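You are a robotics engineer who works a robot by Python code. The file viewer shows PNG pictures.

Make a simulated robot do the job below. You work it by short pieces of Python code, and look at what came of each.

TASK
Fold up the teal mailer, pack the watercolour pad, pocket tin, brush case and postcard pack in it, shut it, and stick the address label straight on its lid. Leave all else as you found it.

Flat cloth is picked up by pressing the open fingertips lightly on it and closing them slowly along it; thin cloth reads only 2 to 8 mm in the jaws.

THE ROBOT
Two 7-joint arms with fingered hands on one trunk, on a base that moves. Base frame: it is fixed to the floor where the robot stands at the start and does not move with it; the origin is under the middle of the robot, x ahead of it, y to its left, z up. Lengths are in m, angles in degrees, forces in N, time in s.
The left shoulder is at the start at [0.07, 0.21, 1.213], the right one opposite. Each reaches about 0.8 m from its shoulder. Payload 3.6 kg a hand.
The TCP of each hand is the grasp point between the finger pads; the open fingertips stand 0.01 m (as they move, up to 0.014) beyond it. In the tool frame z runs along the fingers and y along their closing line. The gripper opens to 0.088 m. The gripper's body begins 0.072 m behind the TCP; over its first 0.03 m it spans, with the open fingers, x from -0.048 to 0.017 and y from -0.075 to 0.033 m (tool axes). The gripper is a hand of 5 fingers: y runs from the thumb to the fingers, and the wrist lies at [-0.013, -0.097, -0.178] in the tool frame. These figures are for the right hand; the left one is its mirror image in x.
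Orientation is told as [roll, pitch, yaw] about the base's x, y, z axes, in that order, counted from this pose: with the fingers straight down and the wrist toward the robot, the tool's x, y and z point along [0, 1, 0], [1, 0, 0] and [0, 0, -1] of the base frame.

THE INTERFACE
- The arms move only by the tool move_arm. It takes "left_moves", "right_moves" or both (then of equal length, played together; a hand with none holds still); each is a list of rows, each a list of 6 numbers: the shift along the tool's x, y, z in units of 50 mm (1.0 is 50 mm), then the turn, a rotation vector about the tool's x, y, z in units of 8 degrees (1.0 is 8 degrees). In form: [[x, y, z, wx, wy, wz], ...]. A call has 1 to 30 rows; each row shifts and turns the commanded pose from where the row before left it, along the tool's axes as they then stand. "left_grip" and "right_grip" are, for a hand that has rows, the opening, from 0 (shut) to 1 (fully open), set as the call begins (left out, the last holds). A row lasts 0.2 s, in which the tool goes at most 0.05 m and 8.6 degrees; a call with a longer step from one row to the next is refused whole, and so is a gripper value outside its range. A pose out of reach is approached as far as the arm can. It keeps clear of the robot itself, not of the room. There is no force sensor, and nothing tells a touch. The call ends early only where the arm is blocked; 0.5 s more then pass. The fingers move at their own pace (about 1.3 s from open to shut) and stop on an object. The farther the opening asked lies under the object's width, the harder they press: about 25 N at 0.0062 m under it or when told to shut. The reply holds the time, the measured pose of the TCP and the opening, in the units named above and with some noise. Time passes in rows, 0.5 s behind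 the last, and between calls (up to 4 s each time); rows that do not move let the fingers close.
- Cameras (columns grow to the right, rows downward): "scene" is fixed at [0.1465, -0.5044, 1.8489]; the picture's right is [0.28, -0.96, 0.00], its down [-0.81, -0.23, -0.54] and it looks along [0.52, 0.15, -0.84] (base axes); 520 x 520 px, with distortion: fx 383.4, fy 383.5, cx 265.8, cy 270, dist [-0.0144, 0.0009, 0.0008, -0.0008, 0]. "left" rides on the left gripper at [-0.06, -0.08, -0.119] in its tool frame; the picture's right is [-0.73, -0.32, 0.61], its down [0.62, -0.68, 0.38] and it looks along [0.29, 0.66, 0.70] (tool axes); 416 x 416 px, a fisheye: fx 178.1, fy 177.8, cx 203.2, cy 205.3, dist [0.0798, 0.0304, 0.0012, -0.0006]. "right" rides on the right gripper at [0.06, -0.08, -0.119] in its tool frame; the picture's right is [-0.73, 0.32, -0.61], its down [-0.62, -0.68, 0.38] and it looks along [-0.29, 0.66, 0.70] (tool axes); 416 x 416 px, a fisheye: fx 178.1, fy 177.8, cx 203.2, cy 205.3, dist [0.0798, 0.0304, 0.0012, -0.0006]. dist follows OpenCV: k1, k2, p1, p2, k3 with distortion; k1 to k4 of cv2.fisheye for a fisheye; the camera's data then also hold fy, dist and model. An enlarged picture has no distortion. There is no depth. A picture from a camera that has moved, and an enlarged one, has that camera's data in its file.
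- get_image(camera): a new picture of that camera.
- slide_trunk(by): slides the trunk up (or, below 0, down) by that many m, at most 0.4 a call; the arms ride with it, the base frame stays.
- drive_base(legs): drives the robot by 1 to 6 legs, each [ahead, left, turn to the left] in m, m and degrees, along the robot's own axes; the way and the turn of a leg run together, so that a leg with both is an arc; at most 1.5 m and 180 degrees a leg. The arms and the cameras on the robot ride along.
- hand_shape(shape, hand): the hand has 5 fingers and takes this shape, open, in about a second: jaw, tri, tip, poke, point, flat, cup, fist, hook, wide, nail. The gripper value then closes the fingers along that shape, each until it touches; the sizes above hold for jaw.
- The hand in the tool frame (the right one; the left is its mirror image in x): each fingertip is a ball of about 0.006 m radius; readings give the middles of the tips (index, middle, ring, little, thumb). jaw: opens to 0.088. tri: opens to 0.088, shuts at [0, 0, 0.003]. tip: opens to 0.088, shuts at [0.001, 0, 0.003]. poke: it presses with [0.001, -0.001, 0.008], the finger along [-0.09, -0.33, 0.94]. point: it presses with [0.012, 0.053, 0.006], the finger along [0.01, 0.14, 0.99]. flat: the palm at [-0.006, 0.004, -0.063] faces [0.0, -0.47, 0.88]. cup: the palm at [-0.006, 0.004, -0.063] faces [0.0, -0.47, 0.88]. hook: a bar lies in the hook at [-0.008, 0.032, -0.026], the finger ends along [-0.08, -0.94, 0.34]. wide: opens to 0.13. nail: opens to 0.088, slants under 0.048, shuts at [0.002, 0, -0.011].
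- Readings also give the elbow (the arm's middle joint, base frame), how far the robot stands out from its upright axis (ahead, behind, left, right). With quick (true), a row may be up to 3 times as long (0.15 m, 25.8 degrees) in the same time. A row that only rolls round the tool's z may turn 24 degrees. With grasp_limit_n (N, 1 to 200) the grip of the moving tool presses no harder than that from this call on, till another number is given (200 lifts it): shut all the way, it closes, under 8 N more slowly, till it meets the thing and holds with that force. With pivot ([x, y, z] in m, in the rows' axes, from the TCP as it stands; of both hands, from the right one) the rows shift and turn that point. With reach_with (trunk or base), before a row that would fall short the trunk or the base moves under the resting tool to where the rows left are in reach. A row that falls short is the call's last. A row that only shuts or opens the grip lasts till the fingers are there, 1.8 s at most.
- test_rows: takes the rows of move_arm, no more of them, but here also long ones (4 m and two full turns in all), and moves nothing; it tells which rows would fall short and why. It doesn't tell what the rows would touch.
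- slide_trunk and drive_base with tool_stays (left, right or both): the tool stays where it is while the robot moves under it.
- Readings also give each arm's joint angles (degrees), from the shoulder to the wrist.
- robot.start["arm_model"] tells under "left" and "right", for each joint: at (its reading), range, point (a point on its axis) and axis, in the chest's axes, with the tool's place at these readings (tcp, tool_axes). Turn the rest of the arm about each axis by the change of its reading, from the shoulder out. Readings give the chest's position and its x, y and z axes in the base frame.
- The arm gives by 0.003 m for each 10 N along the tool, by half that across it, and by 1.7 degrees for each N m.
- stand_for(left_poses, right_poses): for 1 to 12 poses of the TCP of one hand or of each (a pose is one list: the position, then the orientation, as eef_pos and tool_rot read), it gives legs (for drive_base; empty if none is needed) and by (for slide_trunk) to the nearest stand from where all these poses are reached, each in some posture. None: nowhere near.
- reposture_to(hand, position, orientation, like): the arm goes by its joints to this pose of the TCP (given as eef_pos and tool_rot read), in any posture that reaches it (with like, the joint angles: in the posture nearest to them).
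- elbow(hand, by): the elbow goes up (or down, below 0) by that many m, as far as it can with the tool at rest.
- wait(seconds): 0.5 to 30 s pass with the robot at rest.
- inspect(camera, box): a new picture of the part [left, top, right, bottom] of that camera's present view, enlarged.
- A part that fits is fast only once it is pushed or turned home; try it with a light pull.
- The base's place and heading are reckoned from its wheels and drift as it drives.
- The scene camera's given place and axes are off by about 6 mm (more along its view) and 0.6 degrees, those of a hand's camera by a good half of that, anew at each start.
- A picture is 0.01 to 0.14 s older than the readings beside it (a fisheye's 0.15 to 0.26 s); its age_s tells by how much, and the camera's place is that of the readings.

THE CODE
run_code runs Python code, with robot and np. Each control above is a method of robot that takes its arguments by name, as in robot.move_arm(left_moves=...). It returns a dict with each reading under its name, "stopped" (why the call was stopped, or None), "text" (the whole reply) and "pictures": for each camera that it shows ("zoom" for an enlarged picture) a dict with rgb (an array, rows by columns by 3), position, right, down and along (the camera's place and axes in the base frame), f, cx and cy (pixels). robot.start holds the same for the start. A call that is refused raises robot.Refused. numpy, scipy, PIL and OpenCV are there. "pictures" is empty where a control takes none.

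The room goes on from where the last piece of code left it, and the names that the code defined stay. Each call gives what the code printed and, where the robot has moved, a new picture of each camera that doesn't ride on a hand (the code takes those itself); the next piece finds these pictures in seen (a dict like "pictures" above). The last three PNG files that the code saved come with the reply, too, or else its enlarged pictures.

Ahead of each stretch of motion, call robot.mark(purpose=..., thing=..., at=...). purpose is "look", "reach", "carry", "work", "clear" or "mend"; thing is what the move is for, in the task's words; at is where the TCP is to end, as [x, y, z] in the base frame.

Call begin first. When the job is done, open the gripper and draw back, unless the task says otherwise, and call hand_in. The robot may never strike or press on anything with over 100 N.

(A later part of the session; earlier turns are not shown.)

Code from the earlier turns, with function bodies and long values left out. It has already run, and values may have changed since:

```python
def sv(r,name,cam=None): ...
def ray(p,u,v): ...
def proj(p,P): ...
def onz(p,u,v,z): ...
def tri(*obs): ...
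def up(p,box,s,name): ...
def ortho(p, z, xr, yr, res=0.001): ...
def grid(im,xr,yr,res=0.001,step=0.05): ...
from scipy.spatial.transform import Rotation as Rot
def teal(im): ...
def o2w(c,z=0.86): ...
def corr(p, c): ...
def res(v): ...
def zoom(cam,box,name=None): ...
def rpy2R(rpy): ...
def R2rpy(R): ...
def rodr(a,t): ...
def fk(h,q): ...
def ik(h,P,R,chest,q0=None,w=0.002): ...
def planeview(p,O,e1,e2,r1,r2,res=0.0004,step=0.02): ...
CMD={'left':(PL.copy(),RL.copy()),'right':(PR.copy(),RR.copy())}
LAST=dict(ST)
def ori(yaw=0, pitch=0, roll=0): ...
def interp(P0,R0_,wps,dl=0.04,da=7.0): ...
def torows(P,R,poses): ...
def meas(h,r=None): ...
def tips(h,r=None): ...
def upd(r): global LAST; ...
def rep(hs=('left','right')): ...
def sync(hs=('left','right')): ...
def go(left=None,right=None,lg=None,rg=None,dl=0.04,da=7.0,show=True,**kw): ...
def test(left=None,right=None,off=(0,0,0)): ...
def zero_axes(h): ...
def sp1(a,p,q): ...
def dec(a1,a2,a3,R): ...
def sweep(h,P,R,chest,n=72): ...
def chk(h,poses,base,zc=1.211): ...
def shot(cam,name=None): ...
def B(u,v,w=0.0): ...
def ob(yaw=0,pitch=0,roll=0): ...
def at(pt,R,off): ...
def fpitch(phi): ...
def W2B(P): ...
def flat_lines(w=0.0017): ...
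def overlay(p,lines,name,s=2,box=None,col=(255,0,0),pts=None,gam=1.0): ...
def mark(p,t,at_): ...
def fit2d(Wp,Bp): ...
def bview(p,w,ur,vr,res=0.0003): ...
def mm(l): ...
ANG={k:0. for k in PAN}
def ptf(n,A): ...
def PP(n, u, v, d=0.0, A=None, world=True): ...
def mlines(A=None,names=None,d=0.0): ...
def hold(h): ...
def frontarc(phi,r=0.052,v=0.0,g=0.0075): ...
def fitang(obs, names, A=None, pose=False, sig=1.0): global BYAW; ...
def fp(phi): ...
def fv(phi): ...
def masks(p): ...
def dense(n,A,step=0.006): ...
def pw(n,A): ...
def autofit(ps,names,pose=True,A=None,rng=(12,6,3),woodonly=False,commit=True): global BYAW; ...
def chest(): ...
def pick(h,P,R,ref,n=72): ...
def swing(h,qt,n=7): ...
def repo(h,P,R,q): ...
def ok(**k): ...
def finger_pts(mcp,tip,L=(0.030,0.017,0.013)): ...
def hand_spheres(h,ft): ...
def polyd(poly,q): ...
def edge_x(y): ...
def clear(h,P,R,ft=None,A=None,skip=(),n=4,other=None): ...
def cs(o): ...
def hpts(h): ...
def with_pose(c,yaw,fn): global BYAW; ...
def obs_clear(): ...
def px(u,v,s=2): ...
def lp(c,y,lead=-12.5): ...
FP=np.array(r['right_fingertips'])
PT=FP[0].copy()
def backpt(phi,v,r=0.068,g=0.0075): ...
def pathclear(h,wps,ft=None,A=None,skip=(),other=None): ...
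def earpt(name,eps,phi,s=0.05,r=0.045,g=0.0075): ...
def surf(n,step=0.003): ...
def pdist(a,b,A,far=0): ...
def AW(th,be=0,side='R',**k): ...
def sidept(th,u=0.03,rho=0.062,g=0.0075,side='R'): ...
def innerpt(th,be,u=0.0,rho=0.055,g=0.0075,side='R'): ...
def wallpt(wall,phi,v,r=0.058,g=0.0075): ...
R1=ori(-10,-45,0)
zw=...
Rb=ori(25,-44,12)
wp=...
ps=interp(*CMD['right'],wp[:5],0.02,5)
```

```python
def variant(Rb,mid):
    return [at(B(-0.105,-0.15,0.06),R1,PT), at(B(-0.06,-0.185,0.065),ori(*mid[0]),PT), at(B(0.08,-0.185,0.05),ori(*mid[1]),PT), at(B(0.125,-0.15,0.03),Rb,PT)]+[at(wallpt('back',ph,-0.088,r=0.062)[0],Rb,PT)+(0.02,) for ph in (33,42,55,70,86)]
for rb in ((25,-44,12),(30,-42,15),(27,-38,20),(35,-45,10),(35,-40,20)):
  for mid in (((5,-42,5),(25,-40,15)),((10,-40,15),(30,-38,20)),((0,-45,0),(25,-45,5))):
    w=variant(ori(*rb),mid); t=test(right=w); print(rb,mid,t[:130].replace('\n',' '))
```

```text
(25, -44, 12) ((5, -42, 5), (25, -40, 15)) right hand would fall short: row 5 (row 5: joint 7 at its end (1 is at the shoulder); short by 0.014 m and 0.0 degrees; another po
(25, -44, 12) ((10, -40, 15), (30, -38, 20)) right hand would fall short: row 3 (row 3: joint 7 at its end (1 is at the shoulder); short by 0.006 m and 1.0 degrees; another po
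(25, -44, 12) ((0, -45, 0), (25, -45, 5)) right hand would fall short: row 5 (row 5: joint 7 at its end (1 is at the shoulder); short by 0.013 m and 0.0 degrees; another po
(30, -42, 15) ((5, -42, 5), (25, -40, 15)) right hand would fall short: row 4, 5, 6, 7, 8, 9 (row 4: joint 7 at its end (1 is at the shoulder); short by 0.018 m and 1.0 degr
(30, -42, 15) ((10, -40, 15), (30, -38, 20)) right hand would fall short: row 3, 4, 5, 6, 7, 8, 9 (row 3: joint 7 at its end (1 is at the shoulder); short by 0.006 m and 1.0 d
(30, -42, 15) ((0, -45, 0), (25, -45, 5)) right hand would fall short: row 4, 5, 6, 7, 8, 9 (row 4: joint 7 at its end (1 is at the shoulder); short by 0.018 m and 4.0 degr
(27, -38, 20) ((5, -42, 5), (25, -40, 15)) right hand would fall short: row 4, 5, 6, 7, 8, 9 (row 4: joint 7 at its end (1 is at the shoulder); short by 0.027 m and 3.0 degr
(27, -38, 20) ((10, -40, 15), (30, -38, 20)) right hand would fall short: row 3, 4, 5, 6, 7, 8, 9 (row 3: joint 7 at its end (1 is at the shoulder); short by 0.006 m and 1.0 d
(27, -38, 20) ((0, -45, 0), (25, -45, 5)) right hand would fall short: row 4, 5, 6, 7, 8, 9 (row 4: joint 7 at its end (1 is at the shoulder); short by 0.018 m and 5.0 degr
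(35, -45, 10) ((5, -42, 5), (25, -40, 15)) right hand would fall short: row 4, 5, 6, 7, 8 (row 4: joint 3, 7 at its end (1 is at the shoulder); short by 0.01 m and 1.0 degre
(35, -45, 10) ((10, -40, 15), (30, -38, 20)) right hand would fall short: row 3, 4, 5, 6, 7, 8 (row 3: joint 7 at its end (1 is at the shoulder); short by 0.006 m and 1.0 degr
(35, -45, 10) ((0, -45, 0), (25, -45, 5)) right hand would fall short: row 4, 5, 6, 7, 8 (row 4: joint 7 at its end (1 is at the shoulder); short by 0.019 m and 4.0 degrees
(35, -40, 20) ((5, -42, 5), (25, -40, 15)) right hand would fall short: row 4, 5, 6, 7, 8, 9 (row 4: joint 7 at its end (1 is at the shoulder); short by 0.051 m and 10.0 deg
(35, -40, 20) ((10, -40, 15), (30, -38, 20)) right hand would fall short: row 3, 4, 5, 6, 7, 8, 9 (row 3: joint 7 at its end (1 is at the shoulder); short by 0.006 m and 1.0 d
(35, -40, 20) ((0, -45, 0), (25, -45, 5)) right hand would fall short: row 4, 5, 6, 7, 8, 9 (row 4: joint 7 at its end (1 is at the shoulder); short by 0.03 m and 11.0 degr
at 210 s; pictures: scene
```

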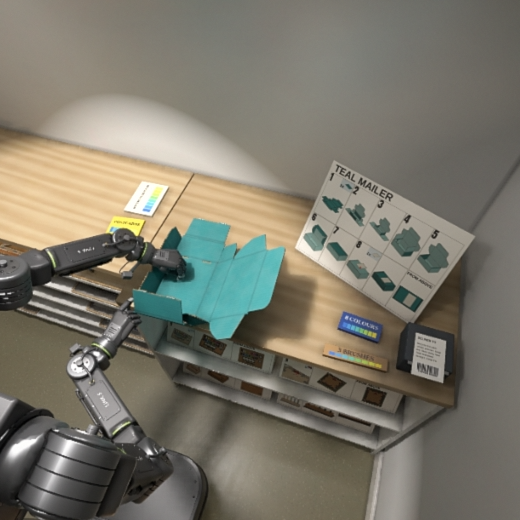

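```python
print([ (j['range']) for j in robot.start['arm_model']['right']['joints']] if 'joints' in robot.start['arm_model']['right'] else robot.start['arm_model']['right'])
print(chest(), LAST['right_elbow'] if 'right_elbow' in LAST else [k for k in LAST])
Rb=ori(25,-44,12)
for pose in (at(B(0.125,-0.15,0.03),Rb,PT),at(wallpt('back',33,-0.088,r=0.062)[0],Rb,PT),at(wallpt('back',86,-0.088,r=0.062)[0],Rb,PT)):
    print(np.round(pose[0],3))
    for x in sweep('right',*pose,chest(),24): print('  mg %.0f'%x[0],np.round(x[1]),np.round(x[2],2))
```

```text
{'at': [-63.51, 72.29, 91.23, 125.66, 87.47, -80.93, 18.15], 'range': [[-66.0, 170.0], [-23.0, 147.0], [-147.0, 147.0], [2.0, 144.0], [-164.0, 164.0], [-81.0, 81.0], [-172.0, 172.0]], 'point': [[0.0674, -0.1406, 0.0005], [0.0674, -0.2086, 0.0006], [0.0424, -0.2962, -0.0118], [0.0085, -0.5097, -0.0278], [0.0949, -0.5086, 0.0177], [0.2617, -0.4474, 0.1051], [0.295, -0.4475, 0.0612]], 'axis': [[0.0, -1.0, 0.0014], [-0.4479, 0.0013, 0.8941], [-0.272, -0.9528, -0.1349], [-0.4661, 0.0078, 0.8847], [0.8426, 0.3088, 0.4412], [0.2489, -0.9498, 0.1894], [0.6044, -0.0005, -0.7967]], 'slides': [False, False, False, False, False, False, False], 'tcp': [0.3592, -0.435, -0.0725], 'tool_axes': [[-0.0008, 1.0, -0.0012], [1.0, 0.0008, 0.0032], [0.0032, -0.0012, -1.0]]}
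[ 0.0617 -0.0286  1.2821] [0.1724, -0.2356, 0.9785]
[ 0.477 -0.249  0.852]
  mg 4 [  63.   55. -140.   95.  -88.  -64.  168.] [ 0.29 -0.48  1.18]
  mg 7 [  63.   55. -140.   95.   92.   64.  -12.] [ 0.29 -0.48  1.18]
  mg 3 [  46.   62. -115.   95.  -99.  -52.  169.] [ 0.24 -0.5   1.16]
  mg 29 [  46.   62. -115.   95.   81.   52.  -11.] [ 0.24 -0.5   1.16]
  mg 40 [ 23.  64. -84.  95.  69.  41.  -7.] [ 0.19 -0.5   1.14]
  mg 49 [  1.  60. -54.  95.  51.  32.   2.] [ 0.15 -0.49  1.11]
  mg 9 [ -12.   52.  -33.   95. -155.  -24. -159.] [ 0.11 -0.47  1.08]
  mg 49 [-12.  52. -33.  95.  25.  24.  21.] [ 0.11 -0.47  1.08]
  mg -0 [ 168.  128.  147.   95. -155.  -24. -159.] [ 0.11 -0.47  1.08]
  mg -0 [168. 128. 147.  95.  25.  24.  21.] [ 0.11 -0.47  1.08]
  mg 47 [-19.  42. -17.  95. -11.  23.  49.] [ 0.08 -0.44  1.05]
  mg 26 [ -21.   32.   -5.   95.  138.  -28. -107.] [ 0.06 -0.4   1.03]
  mg 45 [-21.  32.  -5.  95. -42.  28.  73.] [ 0.06 -0.4   1.03]
  mg 44 [-21.  21.   5.  95. 117. -37. -94.] [ 0.05 -0.35  1.01]
  mg 44 [-21.  21.   5.  95. -63.  37.  86.] [ 0.05 -0.35  1.01]
  mg 33 [-19.  10.  15.  95. 103. -48. -88.] [ 0.06 -0.3   0.99]
  mg 33 [-19.  10.  15.  95. -77.  48.  92.] [ 0.06 -0.3   0.99]
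  mg 22 [-16.  -0.  25.  95.  92. -59. -87.] [ 0.07 -0.25  0.98]
  mg 22 [-16.  -0.  25.  95. -88.  59.  93.] [ 0.07 -0.25  0.98]
  mg 10 [-10.  -9.  36.  95.  83. -71. -87.] [ 0.1  -0.2   0.98]
  mg 10 [-10.  -9.  36.  95. -97.  71.  93.] [ 0.1  -0.2   0.98]
[ 0.539 -0.25   0.85 ]
  mg 10 [  65.   50. -137.   86.   92.   59.   -4.] [ 0.31 -0.46  1.17]
  mg 32 [  51.   56. -115.   86.   81.   49.   -3.] [ 0.27 -0.48  1.15]
  mg 42 [ 33.  58. -88.  86.  68.  39.   1.] [ 0.23 -0.48  1.13]
  mg 2 [  15.   56.  -62.   86. -131.  -30. -170.] [ 0.19 -0.48  1.1 ]
  mg 51 [ 15.  56. -62.  86.  49.  30.  10.] [ 0.19 -0.48  1.1 ]
  mg 5 [   3.   49.  -41.   86. -159.  -24. -150.] [ 0.16 -0.46  1.07]
  mg 57 [  3.  49. -41.  86.  21.  24.  30.] [ 0.16 -0.46  1.07]
  mg 58 [ -5.  41. -24.  86. -15.  23.  56.] [ 0.14 -0.43  1.04]
  mg 28 [  -9.   31.  -11.   86.  136.  -28. -103.] [ 0.12 -0.39  1.02]
  mg 53 [ -9.  31. -11.  86. -44.  28.  77.] [ 0.12 -0.39  1.02]
  mg 44 [ -9.  22.   1.  86. 115. -37. -92.] [ 0.11 -0.35  1.  ]
  mg 44 [ -9.  22.   1.  86. -65.  37.  88.] [ 0.11 -0.35  1.  ]
  mg 34 [ -8.  12.  12.  86. 101. -47. -87.] [ 0.11 -0.31  0.98]
  mg 34 [ -8.  12.  12.  86. -79.  47.  93.] [ 0.11 -0.31  0.98]
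  mg 24 [ -5.   2.  23.  86.  89. -57. -86.] [ 0.13 -0.26  0.98]
  mg 24 [ -5.   2.  23.  86. -91.  57.  94.] [ 0.13 -0.26  0.98]
  mg 13 [ -1.  -7.  34.  86.  79. -68. -87.] [ 0.15 -0.22  0.98]
  mg 13 [  -1.   -7.   34.   86. -101.   68.   93.] [ 0.15 -0.22  0.98]
  mg 3 [  6. -14.  47.  86.  69. -78. -90.] [ 0.18 -0.18  0.98]
  mg 3 [   6.  -14.   47.   86. -111.   78.   90.] [ 0.18 -0.18  0.98]
[ 0.537 -0.206  0.884]
  mg 7 [  71.   50. -138.   97.  -79.  -57.  165.] [ 0.32 -0.46  1.19]
  mg 9 [  71.   50. -138.   97.  101.   57.  -15.] [ 0.32 -0.46  1.19]
  mg 9 [  56.   57. -116.   97.  -88.  -45.  163.] [ 0.28 -0.48  1.17]
  mg 31 [  56.   57. -116.   97.   92.   45.  -17.] [ 0.28 -0.48  1.17]
  mg 8 [ 35.  59. -88.  97. -98. -34. 164.] [ 0.24 -0.49  1.14]
  mg 47 [ 35.  59. -88.  97.  82.  34. -16.] [ 0.24 -0.49  1.14]
  mg 1 [  15.   56.  -61.   97. -114.  -23.  171.] [ 0.19 -0.48  1.1 ]
  mg 47 [ 15.  56. -61.  97.  66.  23.  -9.] [ 0.19 -0.48  1.1 ]
  mg 7 [   1.   49.  -39.   97. -146.  -14. -165.] [ 0.16 -0.46  1.07]
  mg 47 [  1.  49. -39.  97.  34.  14.  15.] [ 0.16 -0.46  1.07]
  mg 10 [  -7.   40.  -24.   97.  154.  -13. -114.] [ 0.13 -0.42  1.04]
  mg 47 [ -7.  40. -24.  97. -26.  13.  66.] [ 0.13 -0.42  1.04]
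  mg 47 [-11.  29. -11.  97. 117. -21. -85.] [ 0.11 -0.38  1.01]
  mg 47 [-11.  29. -11.  97. -63.  21.  95.] [ 0.11 -0.38  1.01]
  mg 41 [-12.  18.  -0.  97. 100. -32. -77.] [ 0.1  -0.33  0.99]
  mg 41 [-12.  18.  -0.  97. -80.  32. 103.] [ 0.1  -0.33  0.99]
  mg 30 [-11.   7.  10.  97.  89. -43. -76.] [ 0.1  -0.28  0.98]
  mg 30 [-11.   7.  10.  97. -91.  43. 104.] [ 0.1  -0.28  0.98]
  mg 20 [ -8.  -3.  20.  97.  81. -55. -77.] [ 0.11 -0.23  0.98]
  mg 20 [ -8.  -3.  20.  97. -99.  55. 103.] [ 0.11 -0.23  0.98]
  mg 10 [ -3. -13.  31.  97.  72. -66. -80.] [ 0.14 -0.18  0.98]
  mg 10 [  -3.  -13.   31.   97. -108.   66.  100.] [ 0.14 -0.18  0.98]
  mg 1 [  4. -22.  43.  97.  64. -77. -85.] [ 0.17 -0.14  0.99]
  mg 1 [   4.  -22.   43.   97. -116.   77.   95.] [ 0.17 -0.14  0.99]
at 210 s; pictures: none, as the robot has not moved
```

```python
def swingclear(h,qt,ft=None,A=None,n=14,other=None,q0=None):
    q0=np.array(LAST[h+'_joint angles']) if q0 is None else np.array(q0)
    for t in np.linspace(0,1,n):
        p,R,pts=fk(h,q0+(qt-q0)*t); P=p+chest(); print(np.round(W2B(P),3),np.round(R2rpy(R)),cs(clear(h,P,R,ft,A,n=2,other=other)))
wp=[at(B(-0.10,-0.14,0.06),R1,PT), at(B(-0.07,-0.19,0.07),ori(-2,-45,2),PT)]
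if ok(right=wp):
    mark('reach','teal mailer',at(B(0.125,-0.16,0.032),Rb,PT)[0])
    go(right=wp,left=hold('left'))
    Pt,Rt=at(B(0.125,-0.17,0.034),Rb,PT)
    s=pick('right',Pt,Rt,[-19,42,-17,95,-11,23,49]); print(s)
    swingclear('right',s[1],FP)
```

```text
left pos [ 0.6809 -0.0709  0.8703] rpy [-0.5, -12.3, -72.0] err mm [ 2.7 -0.8 11.9] deg [-0.4  0.4 -0.1] w 0.0 q [64.8, 1.1, -95.7, 26.5, -40.8, 39.8, 99.8]
right pos [ 0.4207 -0.041   0.8922] rpy [2.1, -44.9, -2.1] err mm [ 0.3 -0.1 -0.2] deg [ 0.1  0.1 -0. ] w 0.0808 q [-9.3, 18.3, -61.9, 109.2, -81.5, -64.0, 88.9]
t 211.2 stopped None chest [0.0607, -0.0302, 1.2838] base [0.062, -0.0299, -0.1]
(np.float64(42.89382102886506), array([-23.1062,  42.3859, -15.2466,  98.3259,  -9.997 ,  23.2084,
        47.4677]), array([ 0.0635, -0.4402,  1.0604]), array([ 0.3067, -0.3746,  0.9115]))
[-0.062 -0.23   0.033] [  2. -45.  -2.] stripR/idx6:41 innerR/idx6:41
[-0.052 -0.227  0.005] [ -1. -40.   4.] sideR/idx6:44 stripR/idx6:45
[-0.04  -0.226 -0.02 ] [ -3. -36.   9.] sideR/idx6:53 stripR/idx4:60
[-0.027 -0.226 -0.041] [ -3. -32.  12.] sideR/idx6:63 base/idx6:65
[-0.013 -0.227 -0.058] [ -2. -29.  16.] sideR/idx6:71 base/idx6:71
[ 0.001 -0.229 -0.071] [ -1. -27.  18.] sideR/idx4:79 base/idx4:79
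[ 0.016 -0.229 -0.079] [  1. -26.  20.] table/idx6:80 sideR/idx4:84
[ 0.032 -0.229 -0.083] [  3. -25.  22.] table/idx6:79 sideR/idx4:85
[ 0.049 -0.227 -0.081] [  5. -26.  23.] table/idx6:78 sideR/idx4:84
[ 0.066 -0.224 -0.075] [  7. -28.  24.] table/idx6:75 sideR/idx4:79
[ 0.085 -0.219 -0.065] [  9. -31.  25.] table/idx6:70 sideR/idx5:71
[ 0.105 -0.213 -0.049] [ 11. -34.  25.] sideR/idx6:60 base/idx6:61
[ 0.127 -0.206 -0.03 ] [ 12. -39.  25.] sideR/idx6:53 back/idx6:59
[ 0.15  -0.199 -0.006] [ 12. -44.  25.] dustR/idx4:36 back/idx6:54
at 211 s; pictures: scene
```

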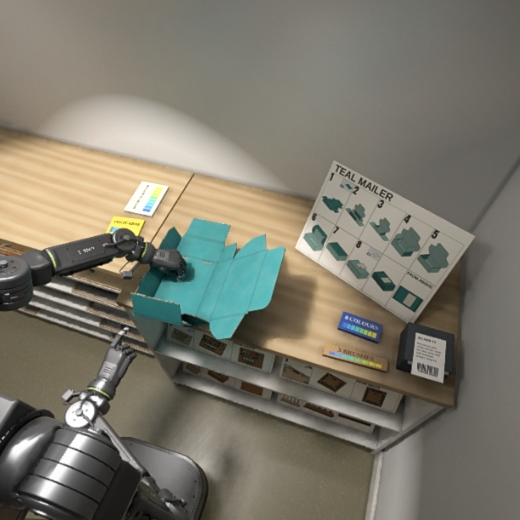

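```python
def variant(Rb):
    return [at(B(0.06,-0.185,0.055),Rot.from_matrix([CMD['right'][1],Rb]).mean([0.3,0.7]).as_matrix(),PT), at(B(0.122,-0.15,0.034),Rb,PT)]+[at(wallpt('back',ph,-0.088,r=0.064)[0],Rb,PT)+(0.02,) for ph in (34,42,55,70,86)]
for rb in ((20,-55,0),(20,-60,10),(25,-60,0),(15,-55,10),(25,-55,-10),(30,-60,-10),(15,-50,0),(10,-50,10),(25,-65,10)):
    w=variant(ori(*rb)); t=test(right=w); print(rb,t[:110].replace('\n',' '))
    print('    ',[cs(clear('right',P,R,FP,dict(ANG,back=max(ph,41.6)),n=2)) for (P,R,_),ph in zip(w[2::2],(34,55,86))])
```

```text
(20, -55, 0) every row is in reach right fingertips at the last pose, as now bent (base frame): [[0.566, -0.18, 0.925], [0.
     ['back/idx4:6 dustR/idx3:6', 'back/idx4:-1 lid/idx4:-0', 'back/idx6:0 lid/idx4:4']
(20, -60, 10) every row is in reach right fingertips at the last pose, as now bent (base frame): [[0.566, -0.18, 0.925], [0.
     ['table/ring2:-3 back/idx4:8', 'back/idx6:-0 lid/idx4:2', 'back/idx6:0 lid/idx5:6']
(25, -60, 0) every row is in reach right fingertips at the last pose, as now bent (base frame): [[0.566, -0.18, 0.925], [0.
     ['table/ring2:1 back/idx4:7', 'back/idx6:-0 lid/idx4:1', 'back/idx6:0 lid/idx5:5']
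(15, -55, 10) every row is in reach right fingertips at the last pose, as now bent (base frame): [[0.566, -0.18, 0.925], [0.
     ['table/ring2:5 back/idx4:7', 'back/idx6:-0 lid/idx4:1', 'back/idx6:0 lid/idx5:5']
(25, -55, -10) every row is in reach right fingertips at the last pose, as now bent (base frame): [[0.566, -0.18, 0.925], [0.
     ['back/idx3:5 dustR/idx2:5', 'back/idx4:-2 lid/idx4:-1', 'back/idx6:0 lid/idx4:3']
(30, -60, -10) every row is in reach right fingertips at the last pose, as now bent (base frame): [[0.566, -0.18, 0.925], [0.
     ['table/ring2:5 back/idx4:6', 'back/idx4:-0 lid/idx4:1', 'back/idx6:0 lid/idx4:5']
(15, -50, 0) every row is in reach right fingertips at the last pose, as now bent (base frame): [[0.566, -0.18, 0.925], [0.
     ['dustR/idx2:3 back/idx3:4', 'back/idx4:-2 dustR/idx3:-2', 'back/idx6:0 lid/idx4:3']
(10, -50, 10) every row is in reach right fingertips at the last pose, as now bent (base frame): [[0.566, -0.18, 0.925], [0.
     ['dustR/idx2:5 back/idx3:5', 'back/idx4:-1 lid/idx4:-1', 'back/idx6:0 lid/idx5:4']
(25, -65, 10) right hand would fall short: row 3, 4, 5 (row 3: joint 6, 7 at its end (1 is at the shoulder); short by 0.042 
     ['table/ring2:-6 back/idx6:8', 'back/idx6:-0 table/ring4:3', 'back/idx6:0 lid/idx6:6']
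at 211 s; pictures: scene
```

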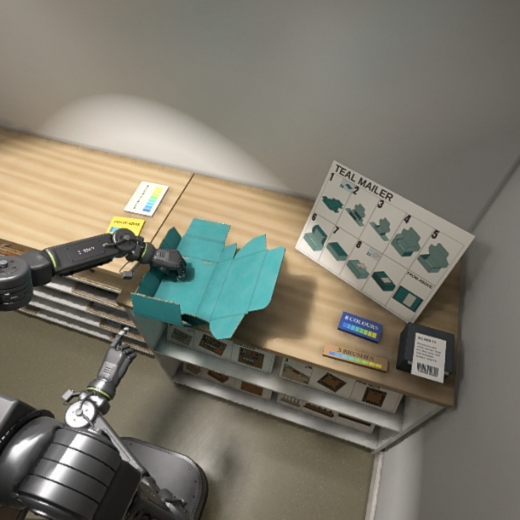

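```python
Rb=ori(15,-53,6)
w=variant(Rb); w[-1]=at(wallpt('back',90,-0.088,r=0.064)[0],Rb,PT)+(0.02,)
print(pathclear('right',w[:3],FP))
if ok(right=w):
    mark('work','teal mailer',w[-1][0])
    go(right=w,left=hold('left'))
    print(W2B(tips('right')[0]))
    zw=zoom('scene',[100,190,320,410],'zw.png'); pl=shot('left','l.png')
    ANG['back']=82; autofit([zw],['back','lid','front','sideR'],rng=(25,12,6,3))
    overlay(zw,mlines(ANG),'o.png',2)
```

```text
beR/idx4:5 at 24/26
left pos [ 0.6818 -0.0732  0.8701] rpy [-0.5, -12.2, -72.0] err mm [ 3.6 -3.1 11.7] deg [-0.3  0.4 -0.1] w 0.0 q [64.9, 1.4, -95.9, 27.1, -40.9, 39.7, 100.1]
right pos [ 0.5389 -0.1952  0.8837] rpy [5.7, -53.1, 15.2] err mm [ 0.1 -0.4  1.6] deg [-0.1 -0.1 -0. ] w 0.0001 q [6.9, 47.6, -56.5, 98.6, -95.4, -37.7, 139.5]
t 214.9 stopped None chest [0.0611, -0.0319, 1.2823] base [0.062, -0.0299, -0.1]
[ 0.0807 -0.0875  0.064 ]
{'back': 103.5, 'lid': -30.1, 'front': 73.8, 'sideR': 61.7} [ 0.6506 -0.0923  0.8615] -87.91 n 254 med 0.24
at 215 s; pictures: scene, zw.png, l.png, o.png
```

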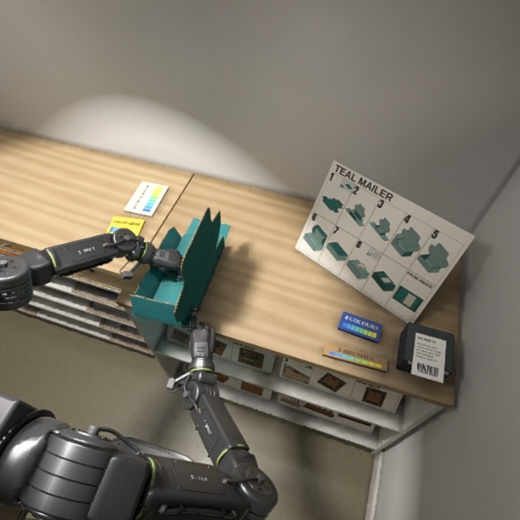

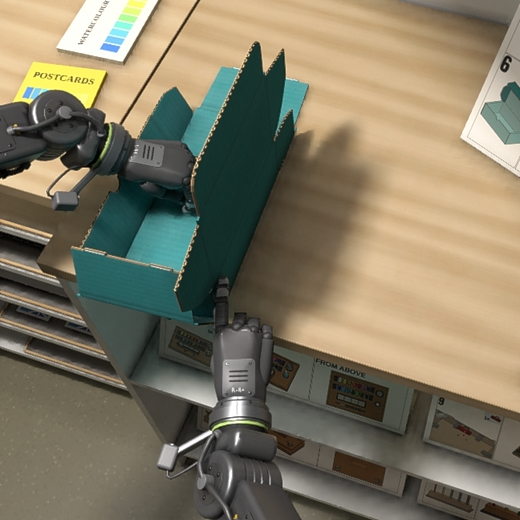

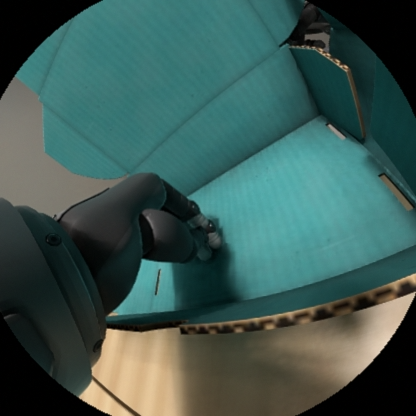

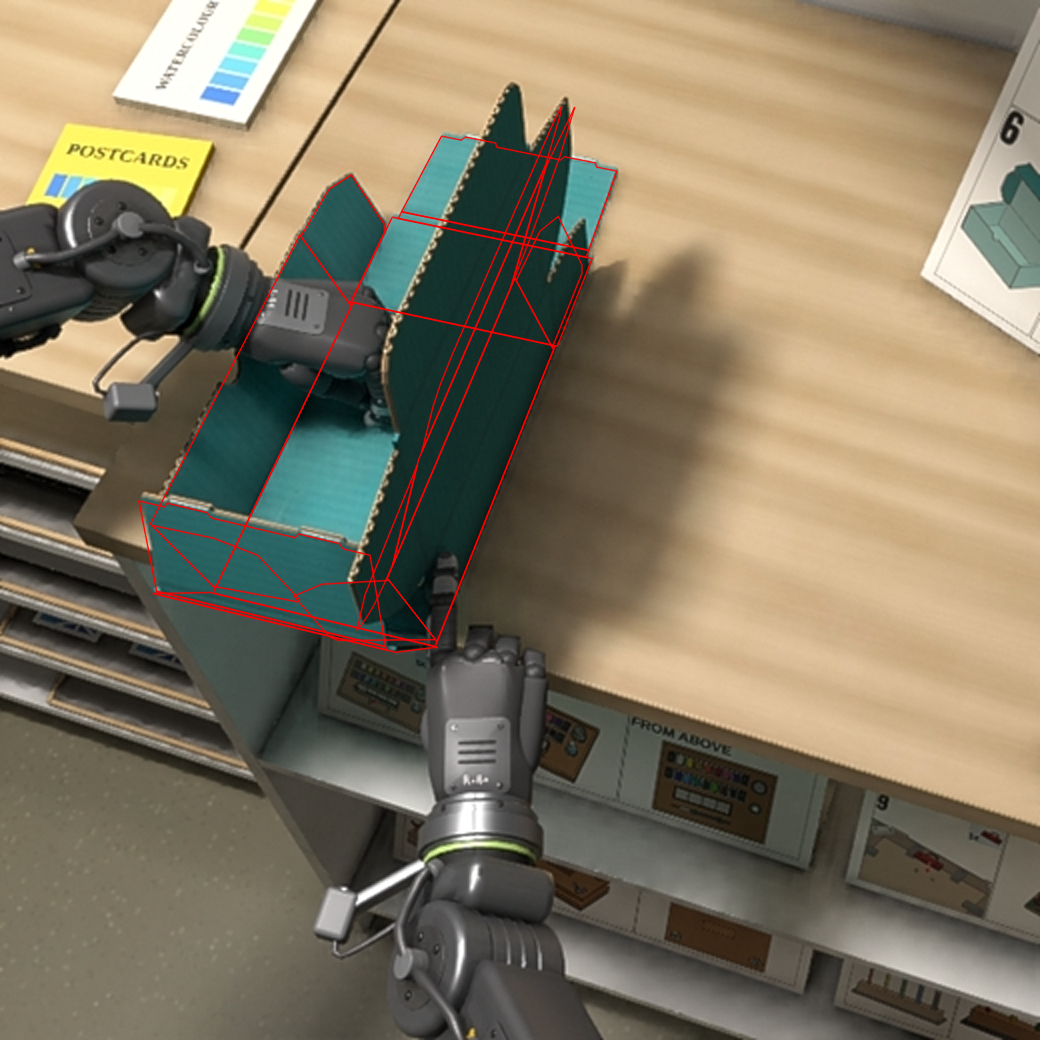

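```python
ANG['back']=68; ANG['lid']=-1; ANG['front']=74; ANG['sideR']=62
JO=np.array([[0.005,0.049,0.002],[-0.009,0.05,0.003],[-0.023,0.05,0],[-0.036,0.048,-0.016],[0,-0.05,0.001]])
JS=np.array([[0.005,0.006,0.003],[-0.009,0.006,0.003],[-0.023,0.006,0],[-0.036,0.008,-0.01],[0,-0.007,0.003]])
def jaw(w,h='right'):
    t=JS+(JO-JS)*w/0.088
    if h=='left': t=t*[-1,1,1]
    return t
def rollpose(be,rho,zt,side='R',u=-0.009,th=90,dyaw=0,h='right'):
    # thumb outside the outer wall, fingers on the inner panel
    F=W2B(innerpt(th,be,0,rho,side=side)); T=W2B(sidept(th,0,zt,side=side))
    sg=1 if side=='R' else -1
    d=F-T; L=np.hypot(d[1],d[2]); pitch=-np.degrees(np.arctan2(d[2],sg*d[1]))
    R=ob(sg*90+dyaw,pitch,0); M=(F+T)/2; M[0]=u
    return B(*M)-R@[0,0,0.0025],R,L-0.0125,pitch
RS=[rollpose(90,0.052,0.036),rollpose(112,0.050,0.036),rollpose(135,0.048,0.034),rollpose(160,0.046,0.032),rollpose(180,0.046,0.031)]
for (P,R,w,pi),be in zip(RS,(90,112,135,160,180)):
    A=AW(90,be,front=88,back=88); print(be,np.round(W2B(P),3),round(pi),round(w,3),cs(clear('right',P,R,jaw(w),A,other=meas('left'))))
w0=RS[0][2]
Ra=ob(90,-45,0); off=jaw(w0)[1]
pre=[at(innerpt(62,44,0,0.055,g=0.025),Ra,off),at(innerpt(62,44,0,0.055),Ra,off),at(innerpt(78,55,0,0.055),Ra,off),at(innerpt(88,68,0,0.054),ob(90,-42,0),off)]
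for (P,R),(th,be) in zip(pre,((62,44),(62,44),(78,55),(88,68))):
    print(np.round(W2B(P),3),cs(clear('right',P,R,jaw(w0),AW(th,be),other=meas('left'))))
back=[at(B(0.10,-0.095,0.056),Rb,PT)+(0.02,),at(B(0.10,-0.18,0.056),Rb,PT),at(B(0.05,-0.195,0.09),ori(10,-48,3),PT),pre[0]]
print(pathclear('right',back[:],FP,A=dict(ANG,back=90)))
for P,R in interp(*back[0][:2],back[1:],0.025,5): print(cs(clear('right',P,R,FP,n=1)),end=' | ')
print(test(right=back+pre[1:]+[r[:2] for r in RS])[:400])
```

```text
90 [-0.009 -0.09   0.065] -39 0.07 innerR/mid6:-1 feR/th4:-1 sideR/th4:1 beR/th4:8
112 [-0.009 -0.091  0.055] -27 0.057 feR/th4:-1 innerR/idx6:-1 sideR/th4:0 beR/th4:8
135 [-0.009 -0.095  0.045] -16 0.042 feR/th4:-1 innerR/idx6:-1 sideR/th4:0 beR/th4:7
160 [-0.009 -0.102  0.038] -6 0.024 feR/th4:-1 innerR/idx6:-1 sideR/th4:0 stripR/th0:5
180 [-0.009 -0.11   0.034] 4 0.009 feR/th4:-0 innerR/idx6:-0 sideR/th4:1 stripR/th0:3
[-0.009 -0.189  0.107] innerR/mid6:17 stripR/mid6:53 sideR/mid6:59 beR/ring6:65
[-0.009 -0.172  0.102] innerR/mid6:0 stripR/th4:44 sideR/th4:44 beR/ring6:53
[-0.009 -0.126  0.1  ] innerR/mid6:0 sideR/th4:18 stripR/th4:18 feR/th4:34
[-0.009 -0.098  0.086] innerR/mid6:0 sideR/th4:5 feR/th4:8 stripR/th3:15
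back/idx6:11 at 0/29
back/idx6:1 | dustR/idx4:18 | sideR/idx6:23 | sideR/idx6:36 | sideR/idx6:31 | stripR/idx6:34 | innerR/idx6:41 | innerR/idx6:36 | innerR/idx6:30 | innerR/idx6:25 | innerR/idx6:19 | innerR/idx6:14 | every row is in reach
right fingertips at the last pose, as now bent (base frame): [[0.593, -0.075, 0.892], [0.539, -0.095, 0.944], [0.538, -0.109, 0.949], [0.538, -0.118, 0.952], [0.568, -0.072, 0.917]]
at 215 s; pictures: scene
```

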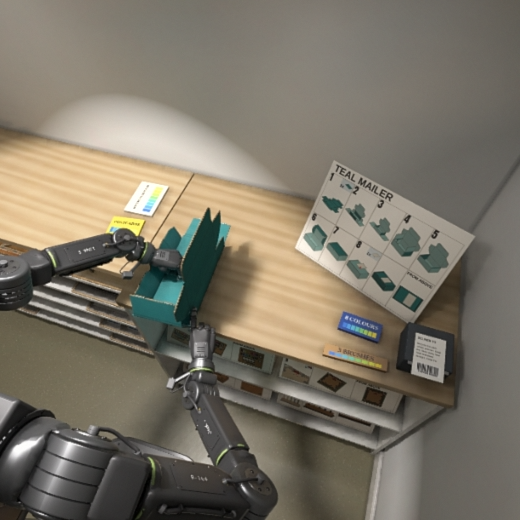

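```python
back=[at(B(0.102,-0.095,0.057),Rb,PT)+(0.02,),at(B(0.104,-0.18,0.056),Rb,PT),at(B(0.05,-0.2,0.09),ori(10,-48,3),PT),at(innerpt(62,44,0,0.055,g=0.032),Ra,off)]
if ok(right=back):
    mark('reach','teal mailer',back[-1][0])
    go(right=back,left=hold('left'))
    upd(robot.hand_shape(shape='jaw',hand='right')); rep()
    print(LAST['right_fingertips'])
    zw=zoom('scene',[100,190,320,410],'zw.png'); pl=shot('left','l.png')
    autofit([zw],['back','front','sideR'],rng=(25,12,6,3))
    overlay(zw,mlines(ANG),'o.png',2)
```

```text
left pos [ 0.6818 -0.073   0.8701] rpy [-0.5, -12.2, -72.0] err mm [ 3.6 -2.9 11.7] deg [-0.3  0.4 -0.1] w 0.0 q [64.7, 0.9, -95.7, 26.1, -40.7, 40.0, 99.6]
right pos [ 0.4555 -0.088   0.9707] rpy [-0.4, -44.7, 2.3] err mm [0.7 2.4 0.2] deg [-0.3  0.3 -0.1] w 0.0806 q [-3.7, 28.8, -58.0, 128.0, -63.4, -64.6, 73.2]
t 217.5 stopped None chest [0.0617, -0.0306, 1.2839] base [0.062, -0.03, -0.1]
left pos [ 0.6818 -0.073   0.8701] rpy [-0.5, -12.2, -72.0] err mm [ 3.6 -2.9 11.7] deg [-0.3  0.4 -0.1] w 0.0 q [64.7, 0.9, -95.7, 26.1, -40.7, 40.0, 99.6]
right pos [ 0.4553 -0.0877  0.9708] rpy [-0.3, -44.8, 2.3] err mm [0.5 2.7 0.3] deg [-0.2  0.2  0. ] w 0.0795 q [-3.7, 28.8, -58.0, 128.0, -63.5, -64.5, 73.4]
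t 218.4 stopped None chest [0.0618, -0.0307, 1.2839] base [0.062, -0.0299, -0.1]
[[0.0056, 0.0503, 0.0021], [-0.0092, 0.0433, 0.0043], [-0.0247, 0.0415, 0.0019], [-0.0361, 0.0395, -0.012], [0.0011, -0.0459, 0.0017]]
{'back': 63.9, 'front': 74.0, 'sideR': 62.3} [ 0.6501 -0.092   0.8615] -88.13 n 261 med 0.43
at 219 s; pictures: scene, zw.png, l.png, o.png
```

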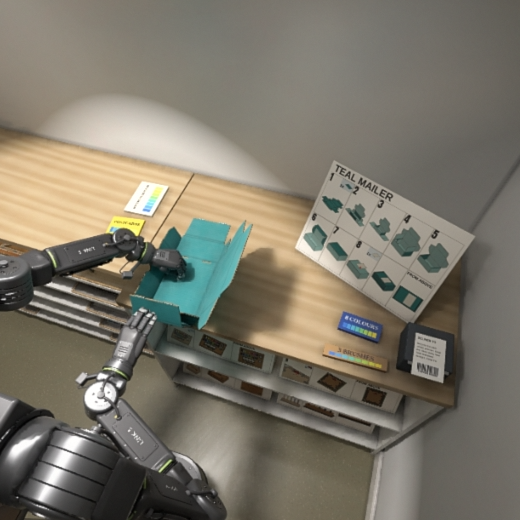

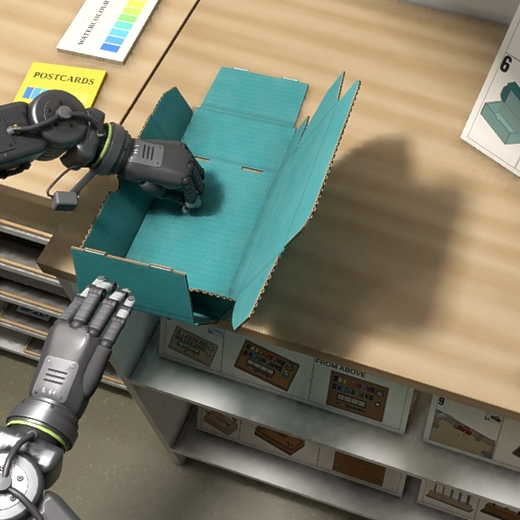

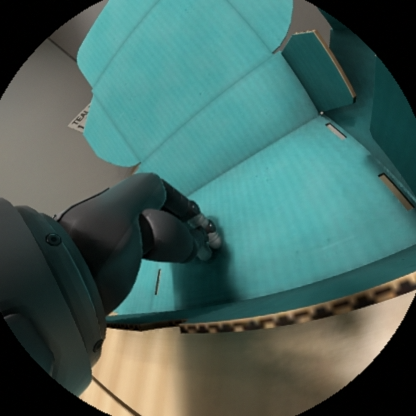

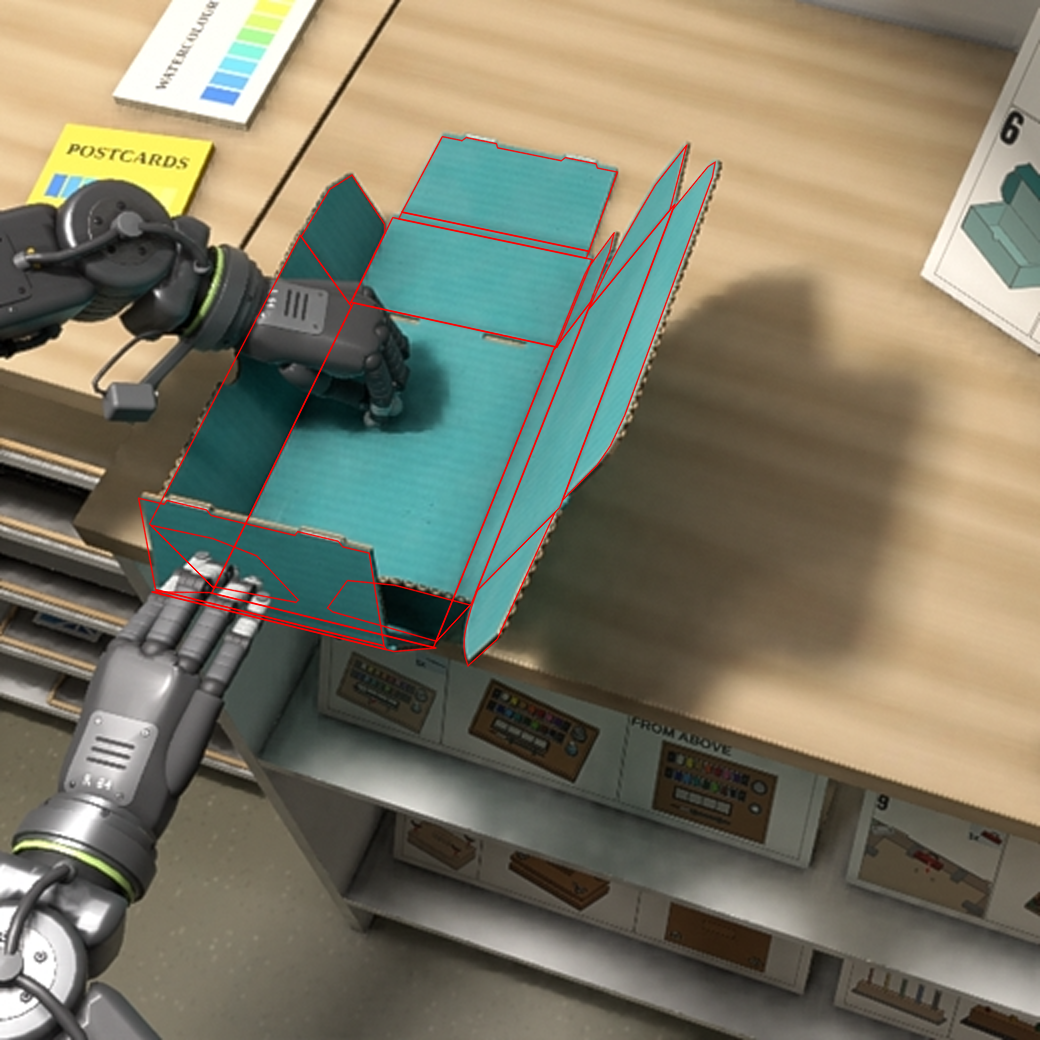

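```python
RS=[rollpose(90,0.052,0.036),rollpose(112,0.050,0.036),rollpose(135,0.048,0.034),rollpose(160,0.046,0.032),rollpose(180,0.046,0.031)]
w0=RS[0][2]; off=jaw(w0)[1]; Ra=ob(90,-45,0)
pre=[at(innerpt(62,44,0,0.055),Ra,off),at(innerpt(78,52,0,0.055),Ra,off)+(0.02,),at(innerpt(89,64,0,0.054),ob(90,-42,0),off)+(0.015,)]
if ok(right=pre):
    mark('work','teal mailer',RS[-1][0])
    go(right=pre,left=hold('left'),rg=w0/0.088,grasp_limit_n=28)
    print(np.round(W2B(tips('right')),4))
    zw=zoom('scene',[100,190,320,410],'zw.png'); pl=shot('left','l.png'); zl=zoom('left',[256,0,416,160],'zl.png')
```

```text
left pos [ 0.6818 -0.073   0.8701] rpy [-0.5, -12.2, -72.0] err mm [ 3.6 -2.9 11.7] deg [-0.3  0.4 -0.1] w 0.0 q [64.8, 1.1, -95.8, 26.5, -40.8, 39.8, 99.8]
right pos [ 0.5513 -0.086   0.9509] rpy [-0.4, -42.2, 1.9] err mm [0.  0.2 1.3] deg [-0.3 -0.2 -0.2] w 0.0705 q [8.5, 23.5, -52.6, 113.4, -50.3, -58.4, 72.1]
t 220.5 stopped None chest [0.062, -0.0305, 1.2836] base [0.062, -0.0299, -0.1]
[[-0.0138 -0.0665  0.1146]
 [-0.001  -0.0663  0.1146]
 [ 0.0137 -0.0681  0.1173]
 [ 0.0265 -0.0759  0.1274]
 [-0.0099 -0.1261  0.0594]]
at 220 s; pictures: scene, zw.png, l.png, zl.png
```

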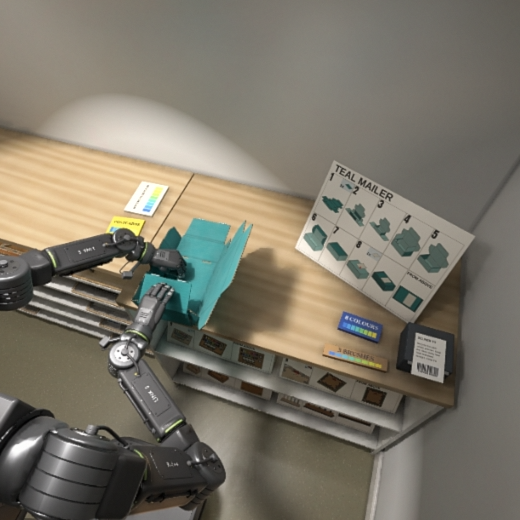

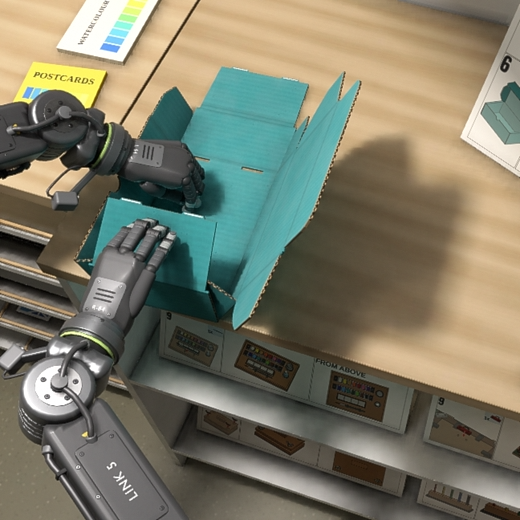

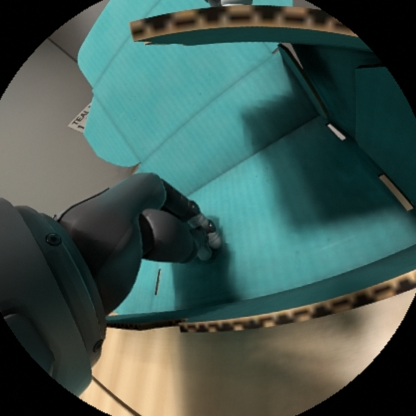

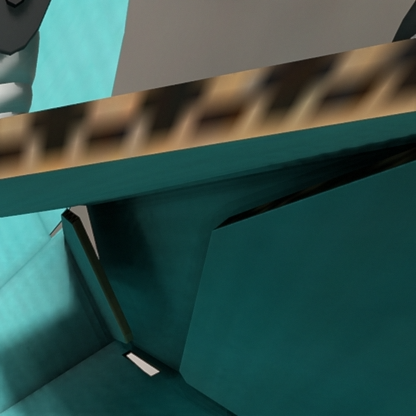

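```python
ANG.update(AW(95,55))
print('cam',W2B(pl['position']),cs(clear('left',*meas('left'))))
overlay(zw,mlines(ANG),'o.png',3,box=[60,150,300,350])
overlay(pl,mlines(ANG),'o2.png',2,gam=0.7)
```

```text
cam [-0.1019 -0.0531  0.1086] base/idx6:-0 table/idx6:2 front/palm:10 innerR/cam:21
at 220 s; pictures: o.png, o2.png
```

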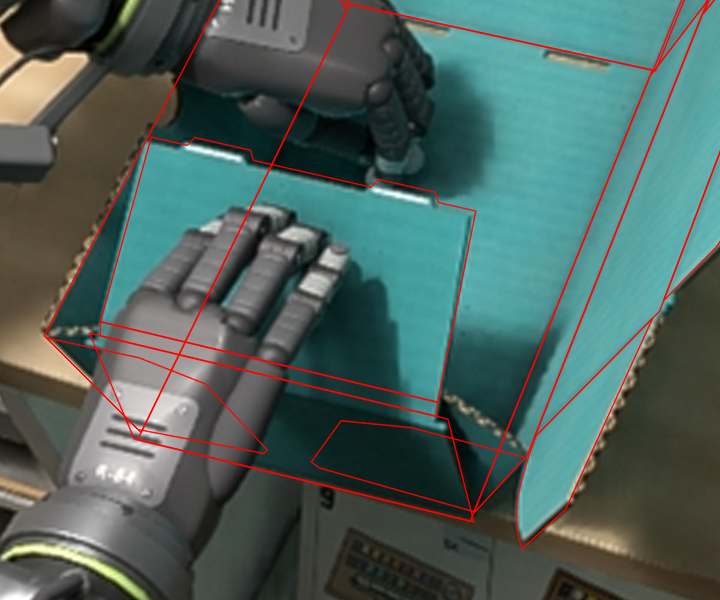

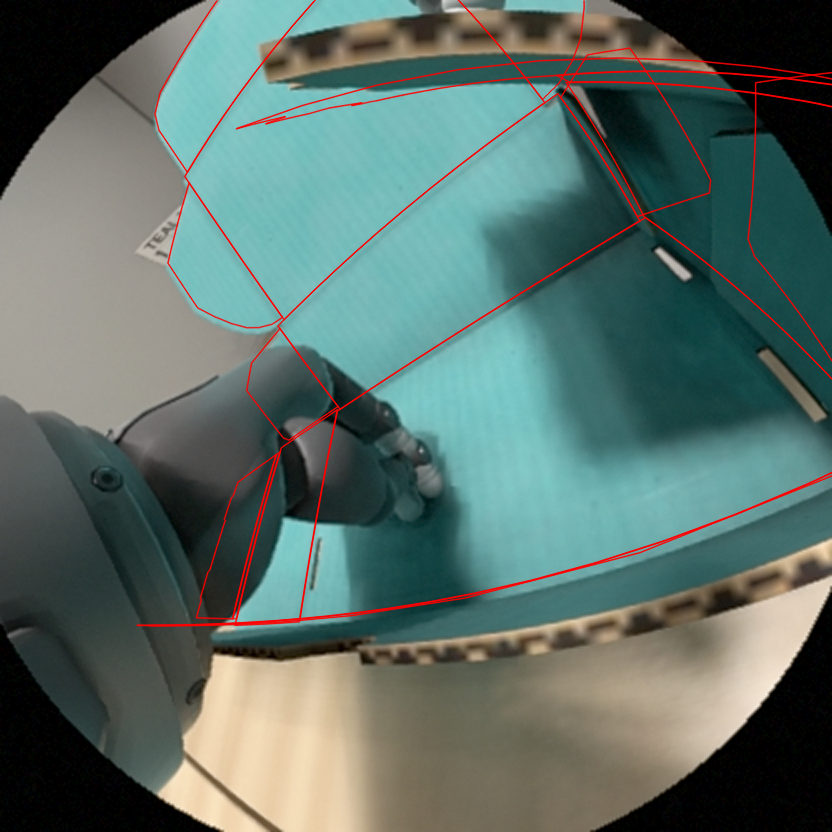

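```python
ANG['beR']=108; ANG['feR']=95
w=[at(innerpt(90,78,0,0.053),ob(90,-40,0),off)+(0.007,),RS[0][:2]+(0.007,)]
if ok(right=w):
    go(right=w,left=hold('left'))
    print(np.round(W2B(tips('right')),4))
    zw=zoom('scene',[100,190,320,410],'zw.png'); pl=shot('left','l.png'); zl=zoom('left',[256,0,416,160],'zl.png')
```

```text
left pos [ 0.6817 -0.0728  0.8701] rpy [-0.5, -12.2, -72.0] err mm [ 3.5 -2.7 11.7] deg [-0.3  0.4 -0.1] w 0.0 q [64.8, 1.1, -95.7, 26.4, -40.8, 39.9, 99.7]
right pos [ 0.5609 -0.0859  0.9312] rpy [0.0, -39.7, 1.8] err mm [1.  0.1 5. ] deg [ 0.  -0.8 -0.1] w 0.0728 q [9.3, 22.6, -51.9, 109.7, -47.8, -56.6, 72.4]
t 221.8 stopped None chest [0.0616, -0.0305, 1.2836] base [0.0621, -0.0299, -0.1]
[[-0.0137 -0.0541  0.0948]
 [ 0.0011 -0.0525  0.0967]
 [ 0.014  -0.0572  0.0962]
 [ 0.0268 -0.0645  0.1065]
 [-0.0095 -0.1198  0.0408]]
at 222 s; pictures: scene, zw.png, l.png, zl.png
```

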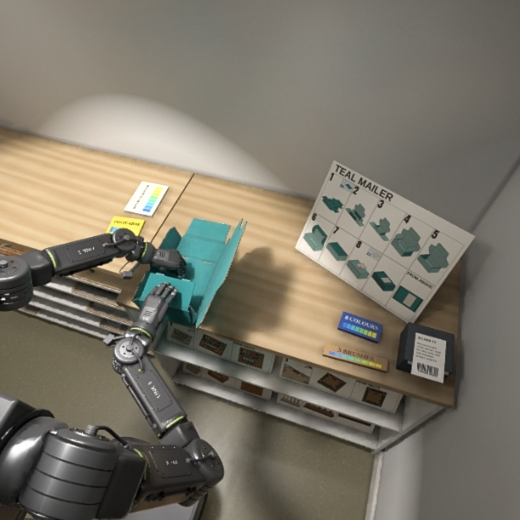

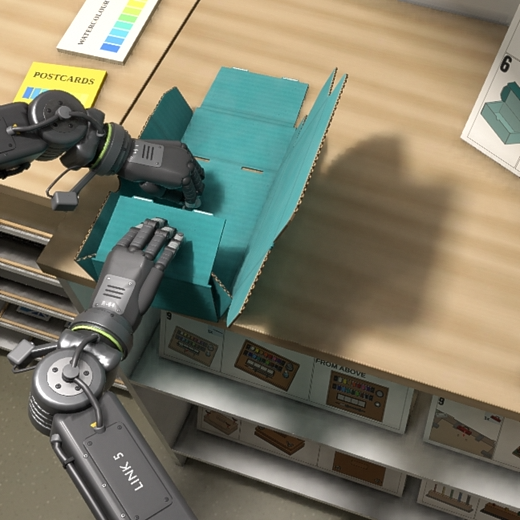

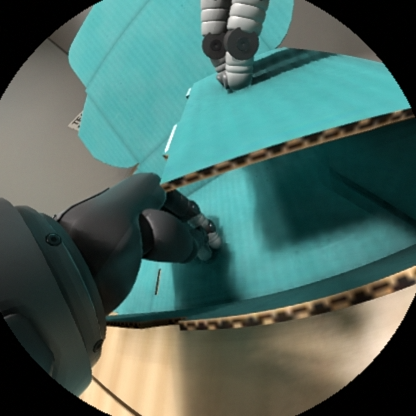

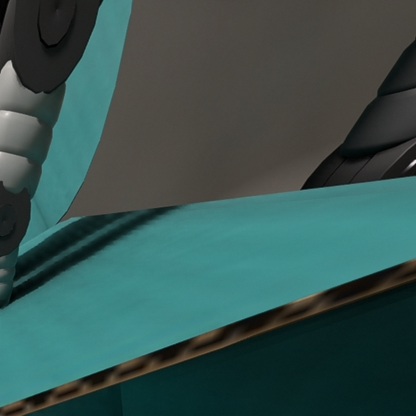

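```python
ANG.update(AW(90,78))
autofit([zw],['back','front'],rng=(12,6,3))
upd(robot.wait(seconds=2)); rep(('right',))
zw=zoom('scene',[100,190,320,410],'zw.png')
autofit([zw],['back','front'],rng=(12,6,3))
pr=shot('right','r.png')
z2=zoom('scene',[125,265,215,355],'z2.png')
```

```text
{'back': 67.0, 'front': 75.7} [ 0.6515 -0.0914  0.8615] -88.19 n 246 med 0.41
right pos [ 0.5606 -0.0862  0.9321] rpy [-0.3, -39.8, 1.8] err mm [ 0.7 -0.2  5.9] deg [-0.2 -0.9 -0.3] w 0.0711 q [9.4, 22.7, -51.9, 109.8, -47.7, -56.8, 72.1]
t 223.8 stopped None chest [0.0612, -0.0306, 1.2836] base [0.062, -0.0299, -0.1]
{'back': 67.2, 'front': 75.7} [ 0.6515 -0.0913  0.8615] -88.2 n 242 med 0.42
at 224 s; pictures: scene, zw.png, r.png, z2.png
```

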